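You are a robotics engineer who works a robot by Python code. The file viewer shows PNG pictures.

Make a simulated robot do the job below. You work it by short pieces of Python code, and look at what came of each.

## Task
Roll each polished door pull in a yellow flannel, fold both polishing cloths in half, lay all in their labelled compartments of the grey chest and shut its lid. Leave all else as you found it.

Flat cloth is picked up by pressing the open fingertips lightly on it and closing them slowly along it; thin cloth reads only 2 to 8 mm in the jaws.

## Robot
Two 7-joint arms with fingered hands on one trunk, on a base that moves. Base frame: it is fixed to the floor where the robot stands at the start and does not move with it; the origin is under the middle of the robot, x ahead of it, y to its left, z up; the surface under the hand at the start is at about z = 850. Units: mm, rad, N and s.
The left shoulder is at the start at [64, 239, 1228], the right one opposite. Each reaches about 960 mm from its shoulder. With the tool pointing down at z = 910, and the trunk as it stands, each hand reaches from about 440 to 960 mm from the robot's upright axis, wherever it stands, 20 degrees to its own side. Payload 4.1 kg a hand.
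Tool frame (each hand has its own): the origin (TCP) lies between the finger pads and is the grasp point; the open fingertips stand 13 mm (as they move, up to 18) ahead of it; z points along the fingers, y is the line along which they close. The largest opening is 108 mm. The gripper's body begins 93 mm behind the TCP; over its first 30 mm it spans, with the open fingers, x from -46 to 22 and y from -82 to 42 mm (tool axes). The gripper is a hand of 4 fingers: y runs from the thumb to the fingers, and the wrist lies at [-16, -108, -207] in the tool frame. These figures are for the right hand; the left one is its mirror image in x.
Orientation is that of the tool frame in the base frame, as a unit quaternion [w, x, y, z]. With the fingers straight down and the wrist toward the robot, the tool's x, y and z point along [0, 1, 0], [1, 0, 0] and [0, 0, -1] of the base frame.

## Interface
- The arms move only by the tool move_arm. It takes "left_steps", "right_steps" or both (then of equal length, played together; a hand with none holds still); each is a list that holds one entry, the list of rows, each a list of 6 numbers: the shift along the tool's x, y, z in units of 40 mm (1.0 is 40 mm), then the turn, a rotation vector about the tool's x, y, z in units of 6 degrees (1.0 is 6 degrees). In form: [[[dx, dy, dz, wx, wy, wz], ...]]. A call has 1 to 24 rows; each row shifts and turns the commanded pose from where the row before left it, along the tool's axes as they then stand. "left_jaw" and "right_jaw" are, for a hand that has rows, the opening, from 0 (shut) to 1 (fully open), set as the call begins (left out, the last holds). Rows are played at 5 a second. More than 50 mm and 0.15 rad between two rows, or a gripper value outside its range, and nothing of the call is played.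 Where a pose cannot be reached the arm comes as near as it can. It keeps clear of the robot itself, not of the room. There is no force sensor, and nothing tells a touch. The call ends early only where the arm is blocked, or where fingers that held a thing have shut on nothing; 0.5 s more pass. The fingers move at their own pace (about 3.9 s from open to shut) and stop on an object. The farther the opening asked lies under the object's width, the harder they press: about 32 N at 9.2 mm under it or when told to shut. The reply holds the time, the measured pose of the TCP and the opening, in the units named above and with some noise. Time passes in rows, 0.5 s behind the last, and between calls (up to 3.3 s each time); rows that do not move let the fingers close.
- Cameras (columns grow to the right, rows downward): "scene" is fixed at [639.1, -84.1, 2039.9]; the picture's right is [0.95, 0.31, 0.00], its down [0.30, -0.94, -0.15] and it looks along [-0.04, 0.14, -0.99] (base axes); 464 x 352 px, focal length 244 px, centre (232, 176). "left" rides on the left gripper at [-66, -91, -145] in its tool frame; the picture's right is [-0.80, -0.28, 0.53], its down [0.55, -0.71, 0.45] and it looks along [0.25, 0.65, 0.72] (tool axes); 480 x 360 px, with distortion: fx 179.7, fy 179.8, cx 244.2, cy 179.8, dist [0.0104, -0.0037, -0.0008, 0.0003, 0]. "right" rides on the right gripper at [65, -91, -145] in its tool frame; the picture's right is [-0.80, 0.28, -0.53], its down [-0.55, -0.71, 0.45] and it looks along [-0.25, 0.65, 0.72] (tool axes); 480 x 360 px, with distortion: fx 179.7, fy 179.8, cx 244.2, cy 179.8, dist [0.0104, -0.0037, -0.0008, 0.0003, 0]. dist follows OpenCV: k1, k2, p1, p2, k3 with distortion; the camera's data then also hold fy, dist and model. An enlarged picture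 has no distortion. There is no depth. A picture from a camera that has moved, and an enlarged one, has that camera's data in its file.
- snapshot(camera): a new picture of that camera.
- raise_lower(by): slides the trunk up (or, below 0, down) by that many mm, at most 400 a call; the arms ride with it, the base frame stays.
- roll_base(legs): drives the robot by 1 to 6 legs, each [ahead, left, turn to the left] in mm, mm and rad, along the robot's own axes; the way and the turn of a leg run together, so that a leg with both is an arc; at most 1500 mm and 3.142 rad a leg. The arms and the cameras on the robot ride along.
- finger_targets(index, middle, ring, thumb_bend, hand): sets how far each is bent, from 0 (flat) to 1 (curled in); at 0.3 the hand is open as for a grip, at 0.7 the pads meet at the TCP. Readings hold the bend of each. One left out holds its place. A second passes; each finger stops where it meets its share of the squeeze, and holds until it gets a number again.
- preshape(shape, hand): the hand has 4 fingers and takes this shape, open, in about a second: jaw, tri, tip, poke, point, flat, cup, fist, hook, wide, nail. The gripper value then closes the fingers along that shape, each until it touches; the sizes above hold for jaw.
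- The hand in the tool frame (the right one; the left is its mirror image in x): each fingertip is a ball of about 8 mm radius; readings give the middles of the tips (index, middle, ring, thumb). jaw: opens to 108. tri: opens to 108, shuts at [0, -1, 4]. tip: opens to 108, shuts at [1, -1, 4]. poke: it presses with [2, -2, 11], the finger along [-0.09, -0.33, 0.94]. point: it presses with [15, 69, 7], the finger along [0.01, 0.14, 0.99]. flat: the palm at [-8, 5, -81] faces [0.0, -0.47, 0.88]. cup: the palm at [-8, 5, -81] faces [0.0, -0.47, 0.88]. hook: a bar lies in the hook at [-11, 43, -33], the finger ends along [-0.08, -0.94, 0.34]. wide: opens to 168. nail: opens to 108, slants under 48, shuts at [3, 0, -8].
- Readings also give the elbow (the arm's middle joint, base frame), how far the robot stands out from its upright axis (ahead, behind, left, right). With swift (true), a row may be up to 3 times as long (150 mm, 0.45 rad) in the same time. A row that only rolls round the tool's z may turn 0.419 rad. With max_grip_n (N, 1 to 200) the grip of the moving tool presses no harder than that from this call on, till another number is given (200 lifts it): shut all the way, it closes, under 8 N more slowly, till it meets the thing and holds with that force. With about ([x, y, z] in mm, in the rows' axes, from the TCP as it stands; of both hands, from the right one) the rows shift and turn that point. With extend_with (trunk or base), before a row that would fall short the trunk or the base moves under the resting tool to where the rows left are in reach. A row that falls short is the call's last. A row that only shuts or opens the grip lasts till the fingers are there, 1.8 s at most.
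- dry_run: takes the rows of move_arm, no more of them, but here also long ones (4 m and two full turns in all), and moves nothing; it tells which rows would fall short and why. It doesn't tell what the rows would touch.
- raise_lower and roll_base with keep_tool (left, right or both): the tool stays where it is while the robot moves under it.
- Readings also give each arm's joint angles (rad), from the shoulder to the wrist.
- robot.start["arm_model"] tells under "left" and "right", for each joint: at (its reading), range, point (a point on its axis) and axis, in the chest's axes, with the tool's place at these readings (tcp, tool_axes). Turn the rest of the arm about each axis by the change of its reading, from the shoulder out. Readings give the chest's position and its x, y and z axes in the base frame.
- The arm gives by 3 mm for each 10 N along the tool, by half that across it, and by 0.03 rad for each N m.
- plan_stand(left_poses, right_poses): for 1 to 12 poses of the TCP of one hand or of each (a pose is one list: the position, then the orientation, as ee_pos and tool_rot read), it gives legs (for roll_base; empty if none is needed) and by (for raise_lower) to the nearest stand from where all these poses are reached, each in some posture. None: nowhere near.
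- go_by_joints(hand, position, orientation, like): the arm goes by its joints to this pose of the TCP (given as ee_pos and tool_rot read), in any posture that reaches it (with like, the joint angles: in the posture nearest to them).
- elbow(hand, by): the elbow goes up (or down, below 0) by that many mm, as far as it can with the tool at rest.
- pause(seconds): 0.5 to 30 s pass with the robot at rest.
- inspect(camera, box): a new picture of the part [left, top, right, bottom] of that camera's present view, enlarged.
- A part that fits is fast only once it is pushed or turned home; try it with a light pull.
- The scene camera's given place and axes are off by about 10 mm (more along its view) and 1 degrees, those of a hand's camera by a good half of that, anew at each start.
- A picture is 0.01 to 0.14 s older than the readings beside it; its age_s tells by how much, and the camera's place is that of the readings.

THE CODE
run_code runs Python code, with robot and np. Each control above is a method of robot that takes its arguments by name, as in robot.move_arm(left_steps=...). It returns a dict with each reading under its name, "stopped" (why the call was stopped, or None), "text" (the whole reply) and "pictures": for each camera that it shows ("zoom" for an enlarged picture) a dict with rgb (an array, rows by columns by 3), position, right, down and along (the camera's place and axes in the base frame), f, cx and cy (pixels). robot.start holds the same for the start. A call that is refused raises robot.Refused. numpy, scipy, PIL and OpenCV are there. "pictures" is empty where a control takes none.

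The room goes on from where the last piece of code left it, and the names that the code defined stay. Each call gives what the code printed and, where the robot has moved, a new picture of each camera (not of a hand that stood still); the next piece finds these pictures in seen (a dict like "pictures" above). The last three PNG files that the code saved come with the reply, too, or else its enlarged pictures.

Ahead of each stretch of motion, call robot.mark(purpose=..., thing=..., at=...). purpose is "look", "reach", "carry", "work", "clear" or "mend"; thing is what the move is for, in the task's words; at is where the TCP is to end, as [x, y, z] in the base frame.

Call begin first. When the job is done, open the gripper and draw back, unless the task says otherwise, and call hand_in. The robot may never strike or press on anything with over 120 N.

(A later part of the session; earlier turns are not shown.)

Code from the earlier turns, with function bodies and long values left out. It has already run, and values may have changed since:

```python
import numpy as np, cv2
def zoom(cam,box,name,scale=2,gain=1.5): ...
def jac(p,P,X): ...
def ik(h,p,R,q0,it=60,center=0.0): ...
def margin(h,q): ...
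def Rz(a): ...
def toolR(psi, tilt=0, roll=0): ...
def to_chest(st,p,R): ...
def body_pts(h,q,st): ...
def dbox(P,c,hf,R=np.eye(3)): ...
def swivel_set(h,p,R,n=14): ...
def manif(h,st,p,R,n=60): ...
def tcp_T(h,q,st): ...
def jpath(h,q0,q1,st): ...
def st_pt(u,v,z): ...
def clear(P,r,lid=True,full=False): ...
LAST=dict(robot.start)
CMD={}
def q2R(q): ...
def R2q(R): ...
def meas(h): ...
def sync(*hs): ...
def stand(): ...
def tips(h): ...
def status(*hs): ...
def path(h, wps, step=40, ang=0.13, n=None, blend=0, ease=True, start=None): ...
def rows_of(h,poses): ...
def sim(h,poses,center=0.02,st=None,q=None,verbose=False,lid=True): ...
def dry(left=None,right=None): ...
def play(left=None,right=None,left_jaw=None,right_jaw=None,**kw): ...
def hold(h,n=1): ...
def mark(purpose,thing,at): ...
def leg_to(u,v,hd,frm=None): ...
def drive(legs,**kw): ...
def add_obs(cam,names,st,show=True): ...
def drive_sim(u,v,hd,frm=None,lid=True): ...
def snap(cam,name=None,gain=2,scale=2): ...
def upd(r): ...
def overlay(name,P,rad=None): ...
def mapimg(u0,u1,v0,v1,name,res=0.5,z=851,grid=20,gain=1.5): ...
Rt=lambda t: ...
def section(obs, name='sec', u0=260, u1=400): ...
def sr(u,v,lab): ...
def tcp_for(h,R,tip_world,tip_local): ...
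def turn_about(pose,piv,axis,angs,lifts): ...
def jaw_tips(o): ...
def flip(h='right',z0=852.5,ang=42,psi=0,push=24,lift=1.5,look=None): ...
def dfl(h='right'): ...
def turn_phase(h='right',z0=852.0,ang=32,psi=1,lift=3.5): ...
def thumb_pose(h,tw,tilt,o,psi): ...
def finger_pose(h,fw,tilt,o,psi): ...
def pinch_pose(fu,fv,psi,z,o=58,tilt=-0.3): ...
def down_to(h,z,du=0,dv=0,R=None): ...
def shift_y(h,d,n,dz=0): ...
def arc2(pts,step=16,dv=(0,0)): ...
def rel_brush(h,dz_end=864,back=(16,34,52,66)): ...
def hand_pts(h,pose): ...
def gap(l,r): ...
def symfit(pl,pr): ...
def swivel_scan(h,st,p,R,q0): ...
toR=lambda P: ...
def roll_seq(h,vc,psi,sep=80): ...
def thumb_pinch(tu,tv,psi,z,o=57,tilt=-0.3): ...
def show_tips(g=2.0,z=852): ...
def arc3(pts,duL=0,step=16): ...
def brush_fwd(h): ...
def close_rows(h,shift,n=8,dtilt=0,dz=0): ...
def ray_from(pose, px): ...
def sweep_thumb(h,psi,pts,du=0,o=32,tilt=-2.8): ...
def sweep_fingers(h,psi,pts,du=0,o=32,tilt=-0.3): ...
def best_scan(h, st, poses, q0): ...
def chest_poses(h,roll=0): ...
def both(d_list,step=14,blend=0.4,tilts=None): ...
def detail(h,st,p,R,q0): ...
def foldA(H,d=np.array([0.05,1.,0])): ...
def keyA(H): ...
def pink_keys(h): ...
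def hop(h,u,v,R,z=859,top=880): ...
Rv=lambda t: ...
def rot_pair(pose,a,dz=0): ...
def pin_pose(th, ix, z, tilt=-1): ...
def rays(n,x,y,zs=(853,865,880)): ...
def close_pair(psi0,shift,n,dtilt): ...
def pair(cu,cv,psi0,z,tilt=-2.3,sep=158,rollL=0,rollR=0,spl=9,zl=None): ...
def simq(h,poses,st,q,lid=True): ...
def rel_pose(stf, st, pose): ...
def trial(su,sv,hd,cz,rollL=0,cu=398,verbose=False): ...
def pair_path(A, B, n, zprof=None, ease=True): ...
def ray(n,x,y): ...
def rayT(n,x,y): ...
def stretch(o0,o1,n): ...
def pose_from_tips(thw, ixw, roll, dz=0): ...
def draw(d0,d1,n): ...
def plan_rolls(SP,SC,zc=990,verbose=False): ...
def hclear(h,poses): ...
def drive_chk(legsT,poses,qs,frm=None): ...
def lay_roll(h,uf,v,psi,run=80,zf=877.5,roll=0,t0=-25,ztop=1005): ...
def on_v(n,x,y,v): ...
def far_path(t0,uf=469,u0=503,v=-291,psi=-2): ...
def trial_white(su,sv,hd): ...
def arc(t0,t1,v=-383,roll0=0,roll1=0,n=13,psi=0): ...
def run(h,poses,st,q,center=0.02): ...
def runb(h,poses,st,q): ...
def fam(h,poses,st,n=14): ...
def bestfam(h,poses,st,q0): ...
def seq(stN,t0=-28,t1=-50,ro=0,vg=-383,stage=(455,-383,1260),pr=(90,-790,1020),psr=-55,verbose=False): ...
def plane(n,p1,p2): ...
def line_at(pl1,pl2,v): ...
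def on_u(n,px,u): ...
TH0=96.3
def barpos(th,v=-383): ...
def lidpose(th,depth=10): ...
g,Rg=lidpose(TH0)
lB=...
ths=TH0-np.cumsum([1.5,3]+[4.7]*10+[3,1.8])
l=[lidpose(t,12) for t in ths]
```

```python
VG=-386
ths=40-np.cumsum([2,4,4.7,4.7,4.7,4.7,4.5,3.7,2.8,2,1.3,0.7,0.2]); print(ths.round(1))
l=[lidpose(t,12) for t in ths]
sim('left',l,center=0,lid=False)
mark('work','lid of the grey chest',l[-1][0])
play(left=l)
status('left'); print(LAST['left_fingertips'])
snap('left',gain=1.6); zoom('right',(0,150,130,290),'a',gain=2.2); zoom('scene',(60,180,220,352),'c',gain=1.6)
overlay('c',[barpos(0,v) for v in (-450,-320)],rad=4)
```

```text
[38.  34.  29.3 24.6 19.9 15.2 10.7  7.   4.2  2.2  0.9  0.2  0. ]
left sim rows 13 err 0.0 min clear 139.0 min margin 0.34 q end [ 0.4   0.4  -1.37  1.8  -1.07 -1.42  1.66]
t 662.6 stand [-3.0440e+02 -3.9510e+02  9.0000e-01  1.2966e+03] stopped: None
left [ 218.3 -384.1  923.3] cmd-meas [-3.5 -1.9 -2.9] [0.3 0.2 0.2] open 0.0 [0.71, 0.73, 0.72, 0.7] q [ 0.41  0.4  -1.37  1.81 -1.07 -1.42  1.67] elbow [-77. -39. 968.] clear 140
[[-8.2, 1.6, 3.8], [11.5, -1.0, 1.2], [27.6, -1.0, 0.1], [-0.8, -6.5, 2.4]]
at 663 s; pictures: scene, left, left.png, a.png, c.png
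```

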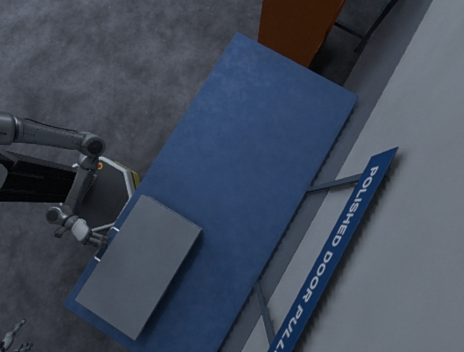

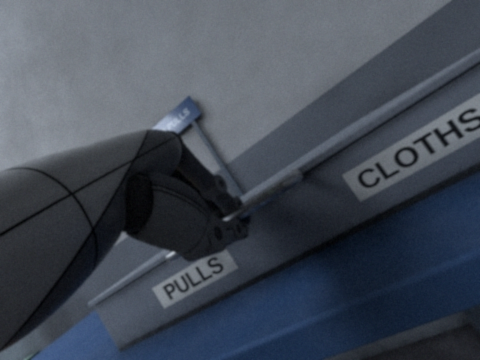

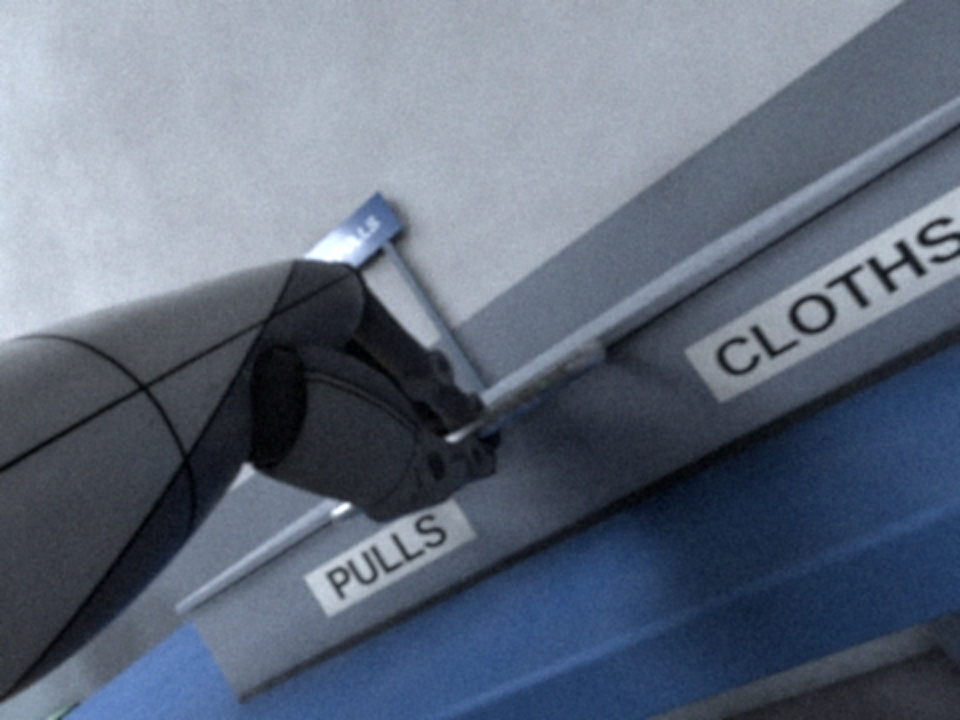

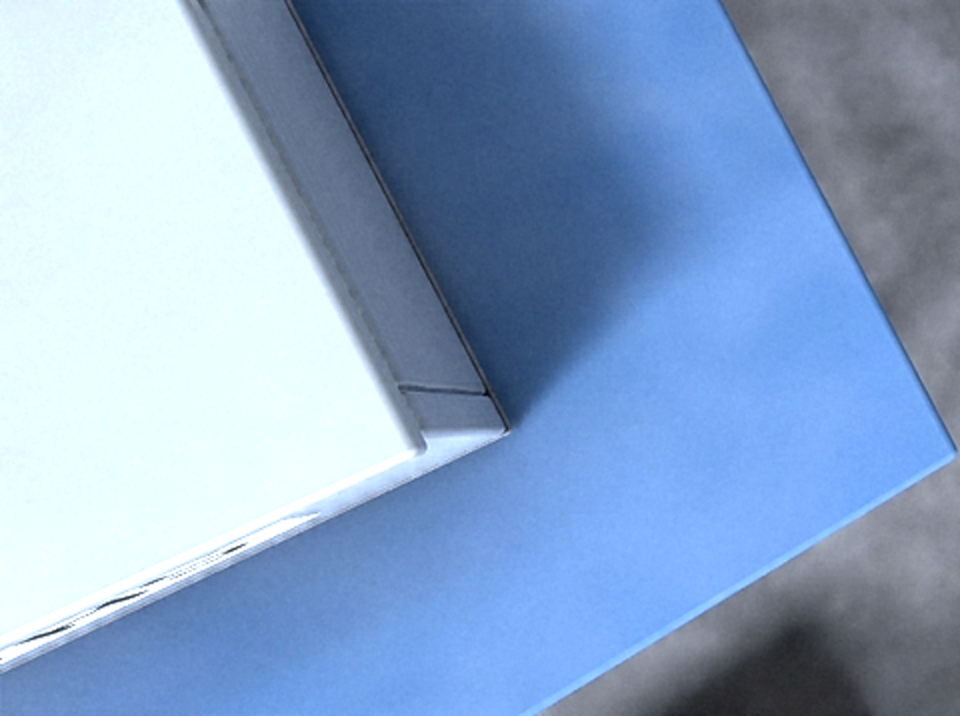

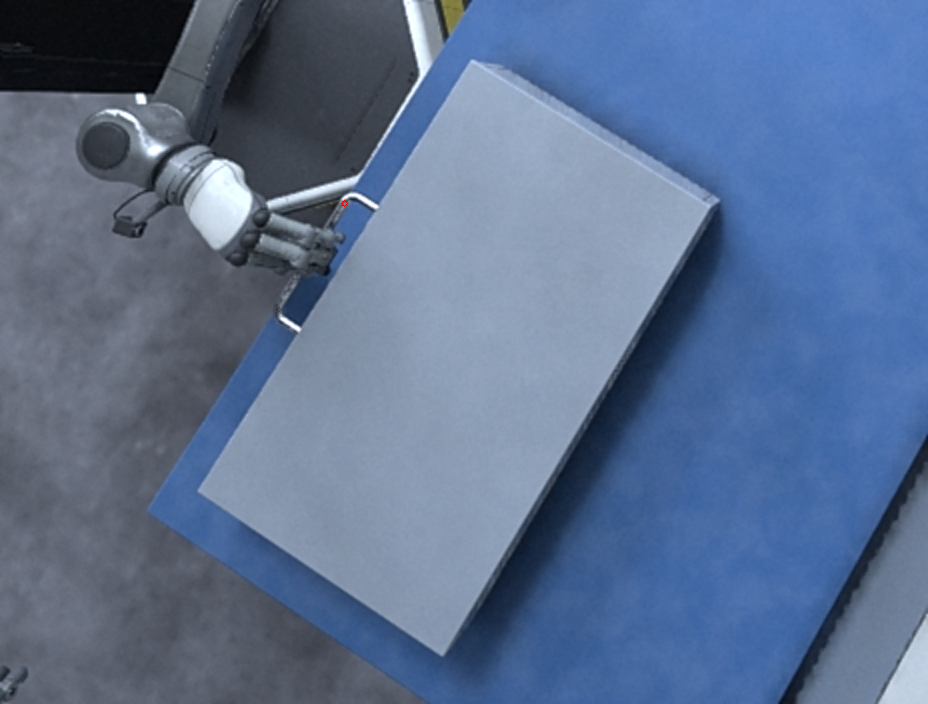

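```python
p,R=CMD['left']; zd=R[:,2]
l=path('left',[(p-3*zd,None)],n=6,ease=False)
l+=path('left',[(p-40*zd,None),((170,-370,1020),toolR(0,-38,0))],step=22,blend=0.6,start=l[-1])
print(len(l)); sim('left',l,center=0,lid=False)
mark('clear','lid of the grey chest',l[-1][0])
play(left=l,left_jaw=0.8)
status()
snap('left',gain=1.6); zoom('right',(20,170,130,270),'a',gain=1.4); zoom('scene',(40,10,400,352),'c',gain=1.6)
```

```text
13
left sim rows 13 err 0.001 min clear 140.0 min margin 0.27 q end [ 0.41  0.36 -1.28  2.24 -0.8  -1.67  1.22]
t 668.2 stand [-3.0600e+02 -3.9540e+02  9.0000e-01  1.2969e+03] stopped: None
left [ 170.7 -369.1 1019.5] cmd-meas [-0.7 -0.9  0.5] [0.1 0.4 0.3] open 86.3 [0.38, 0.38, 0.38, 0.38] q [ 0.42  0.37 -1.29  2.24 -0.81 -1.67  1.23] elbow [-71. -53. 966.] clear 200
right [ 181.8 -785.4 1029.3] cmd-meas [ 0.3 -0.1 -0.3] [0. 0. 0.] open 88.4 [0.38, 0.38, 0.38, 0.37] q [ 1.83  1.51 -2.15  2.02 -1.82  1.12 -1.2 ] elbow [ -50. -947. 1449.] clear 261
at 668 s; pictures: scene, left, left.png, a.png, c.png
```

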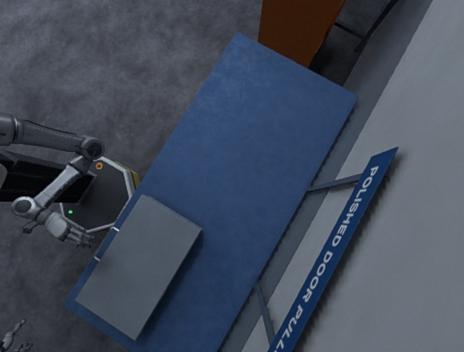

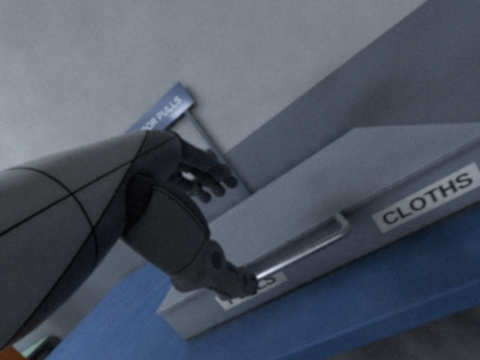

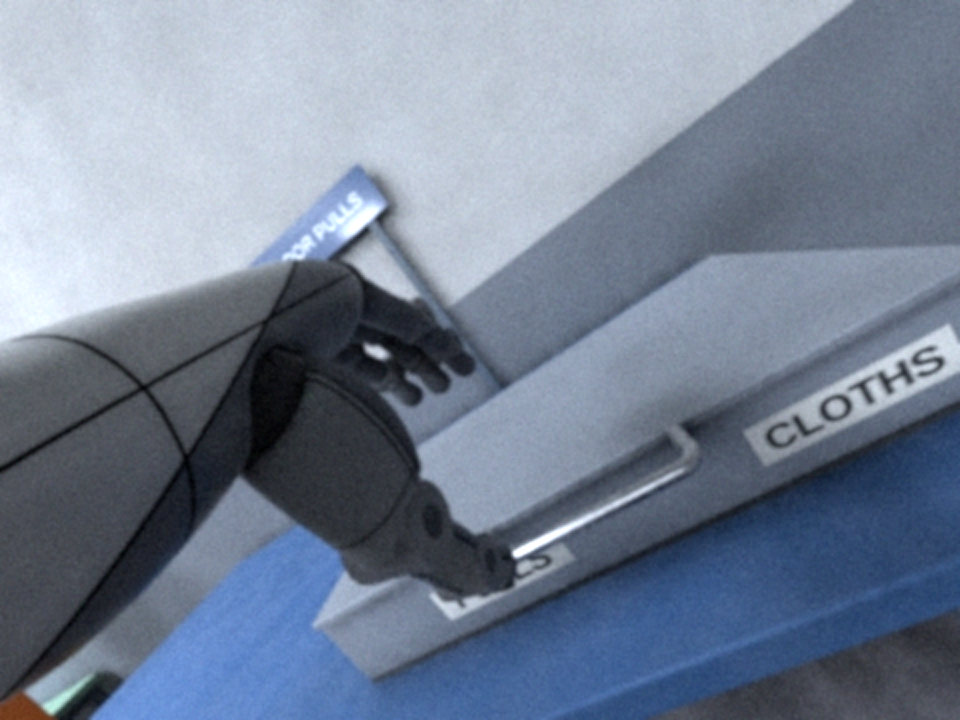

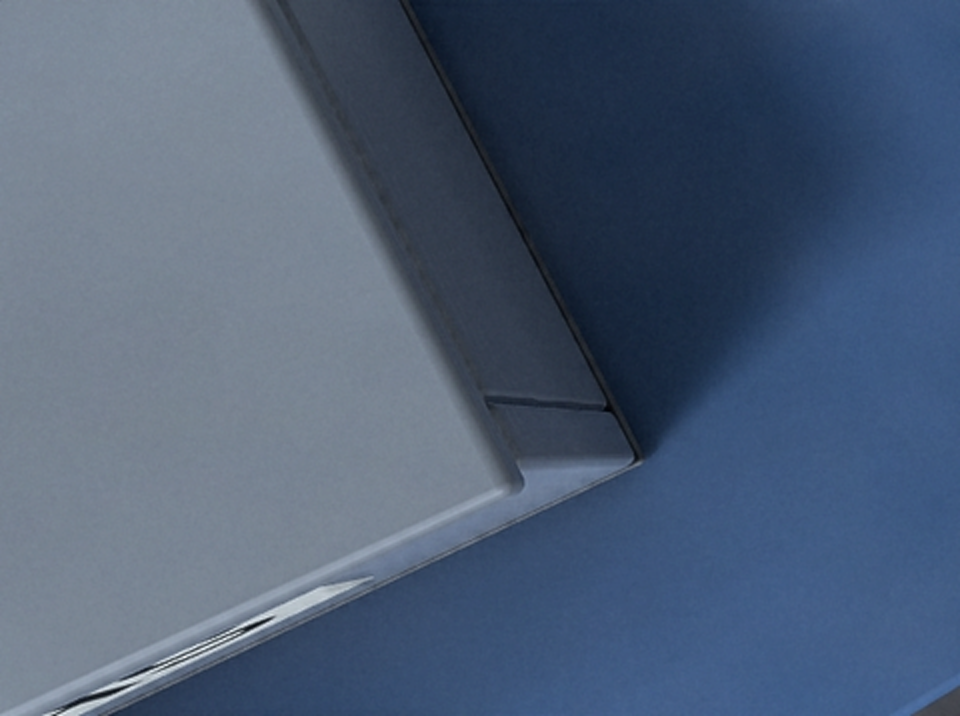

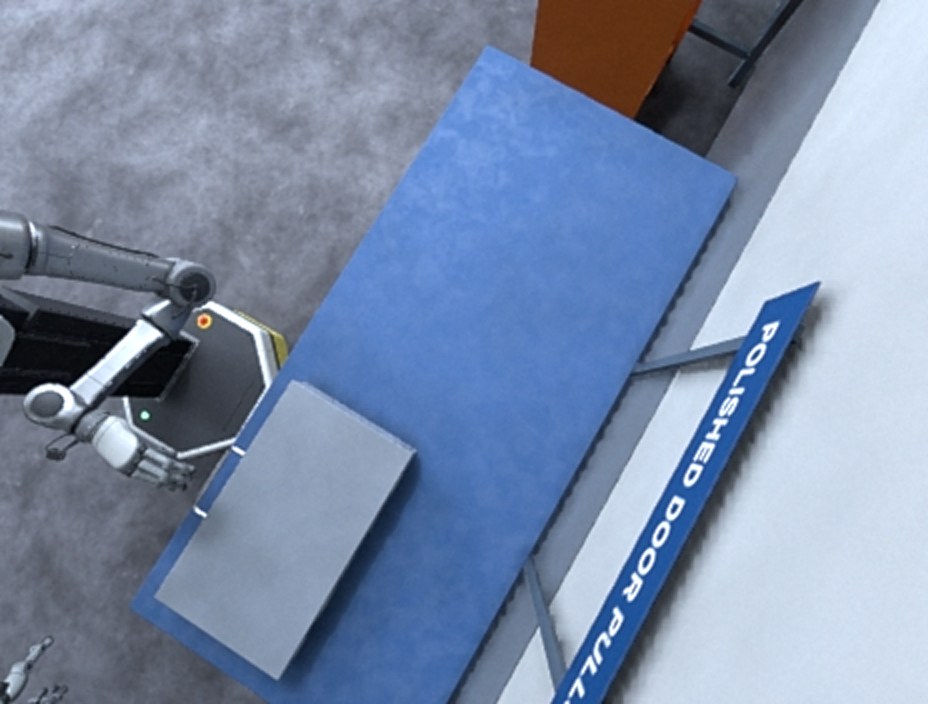

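Request:
hand_in()

```text
Handed in.
```

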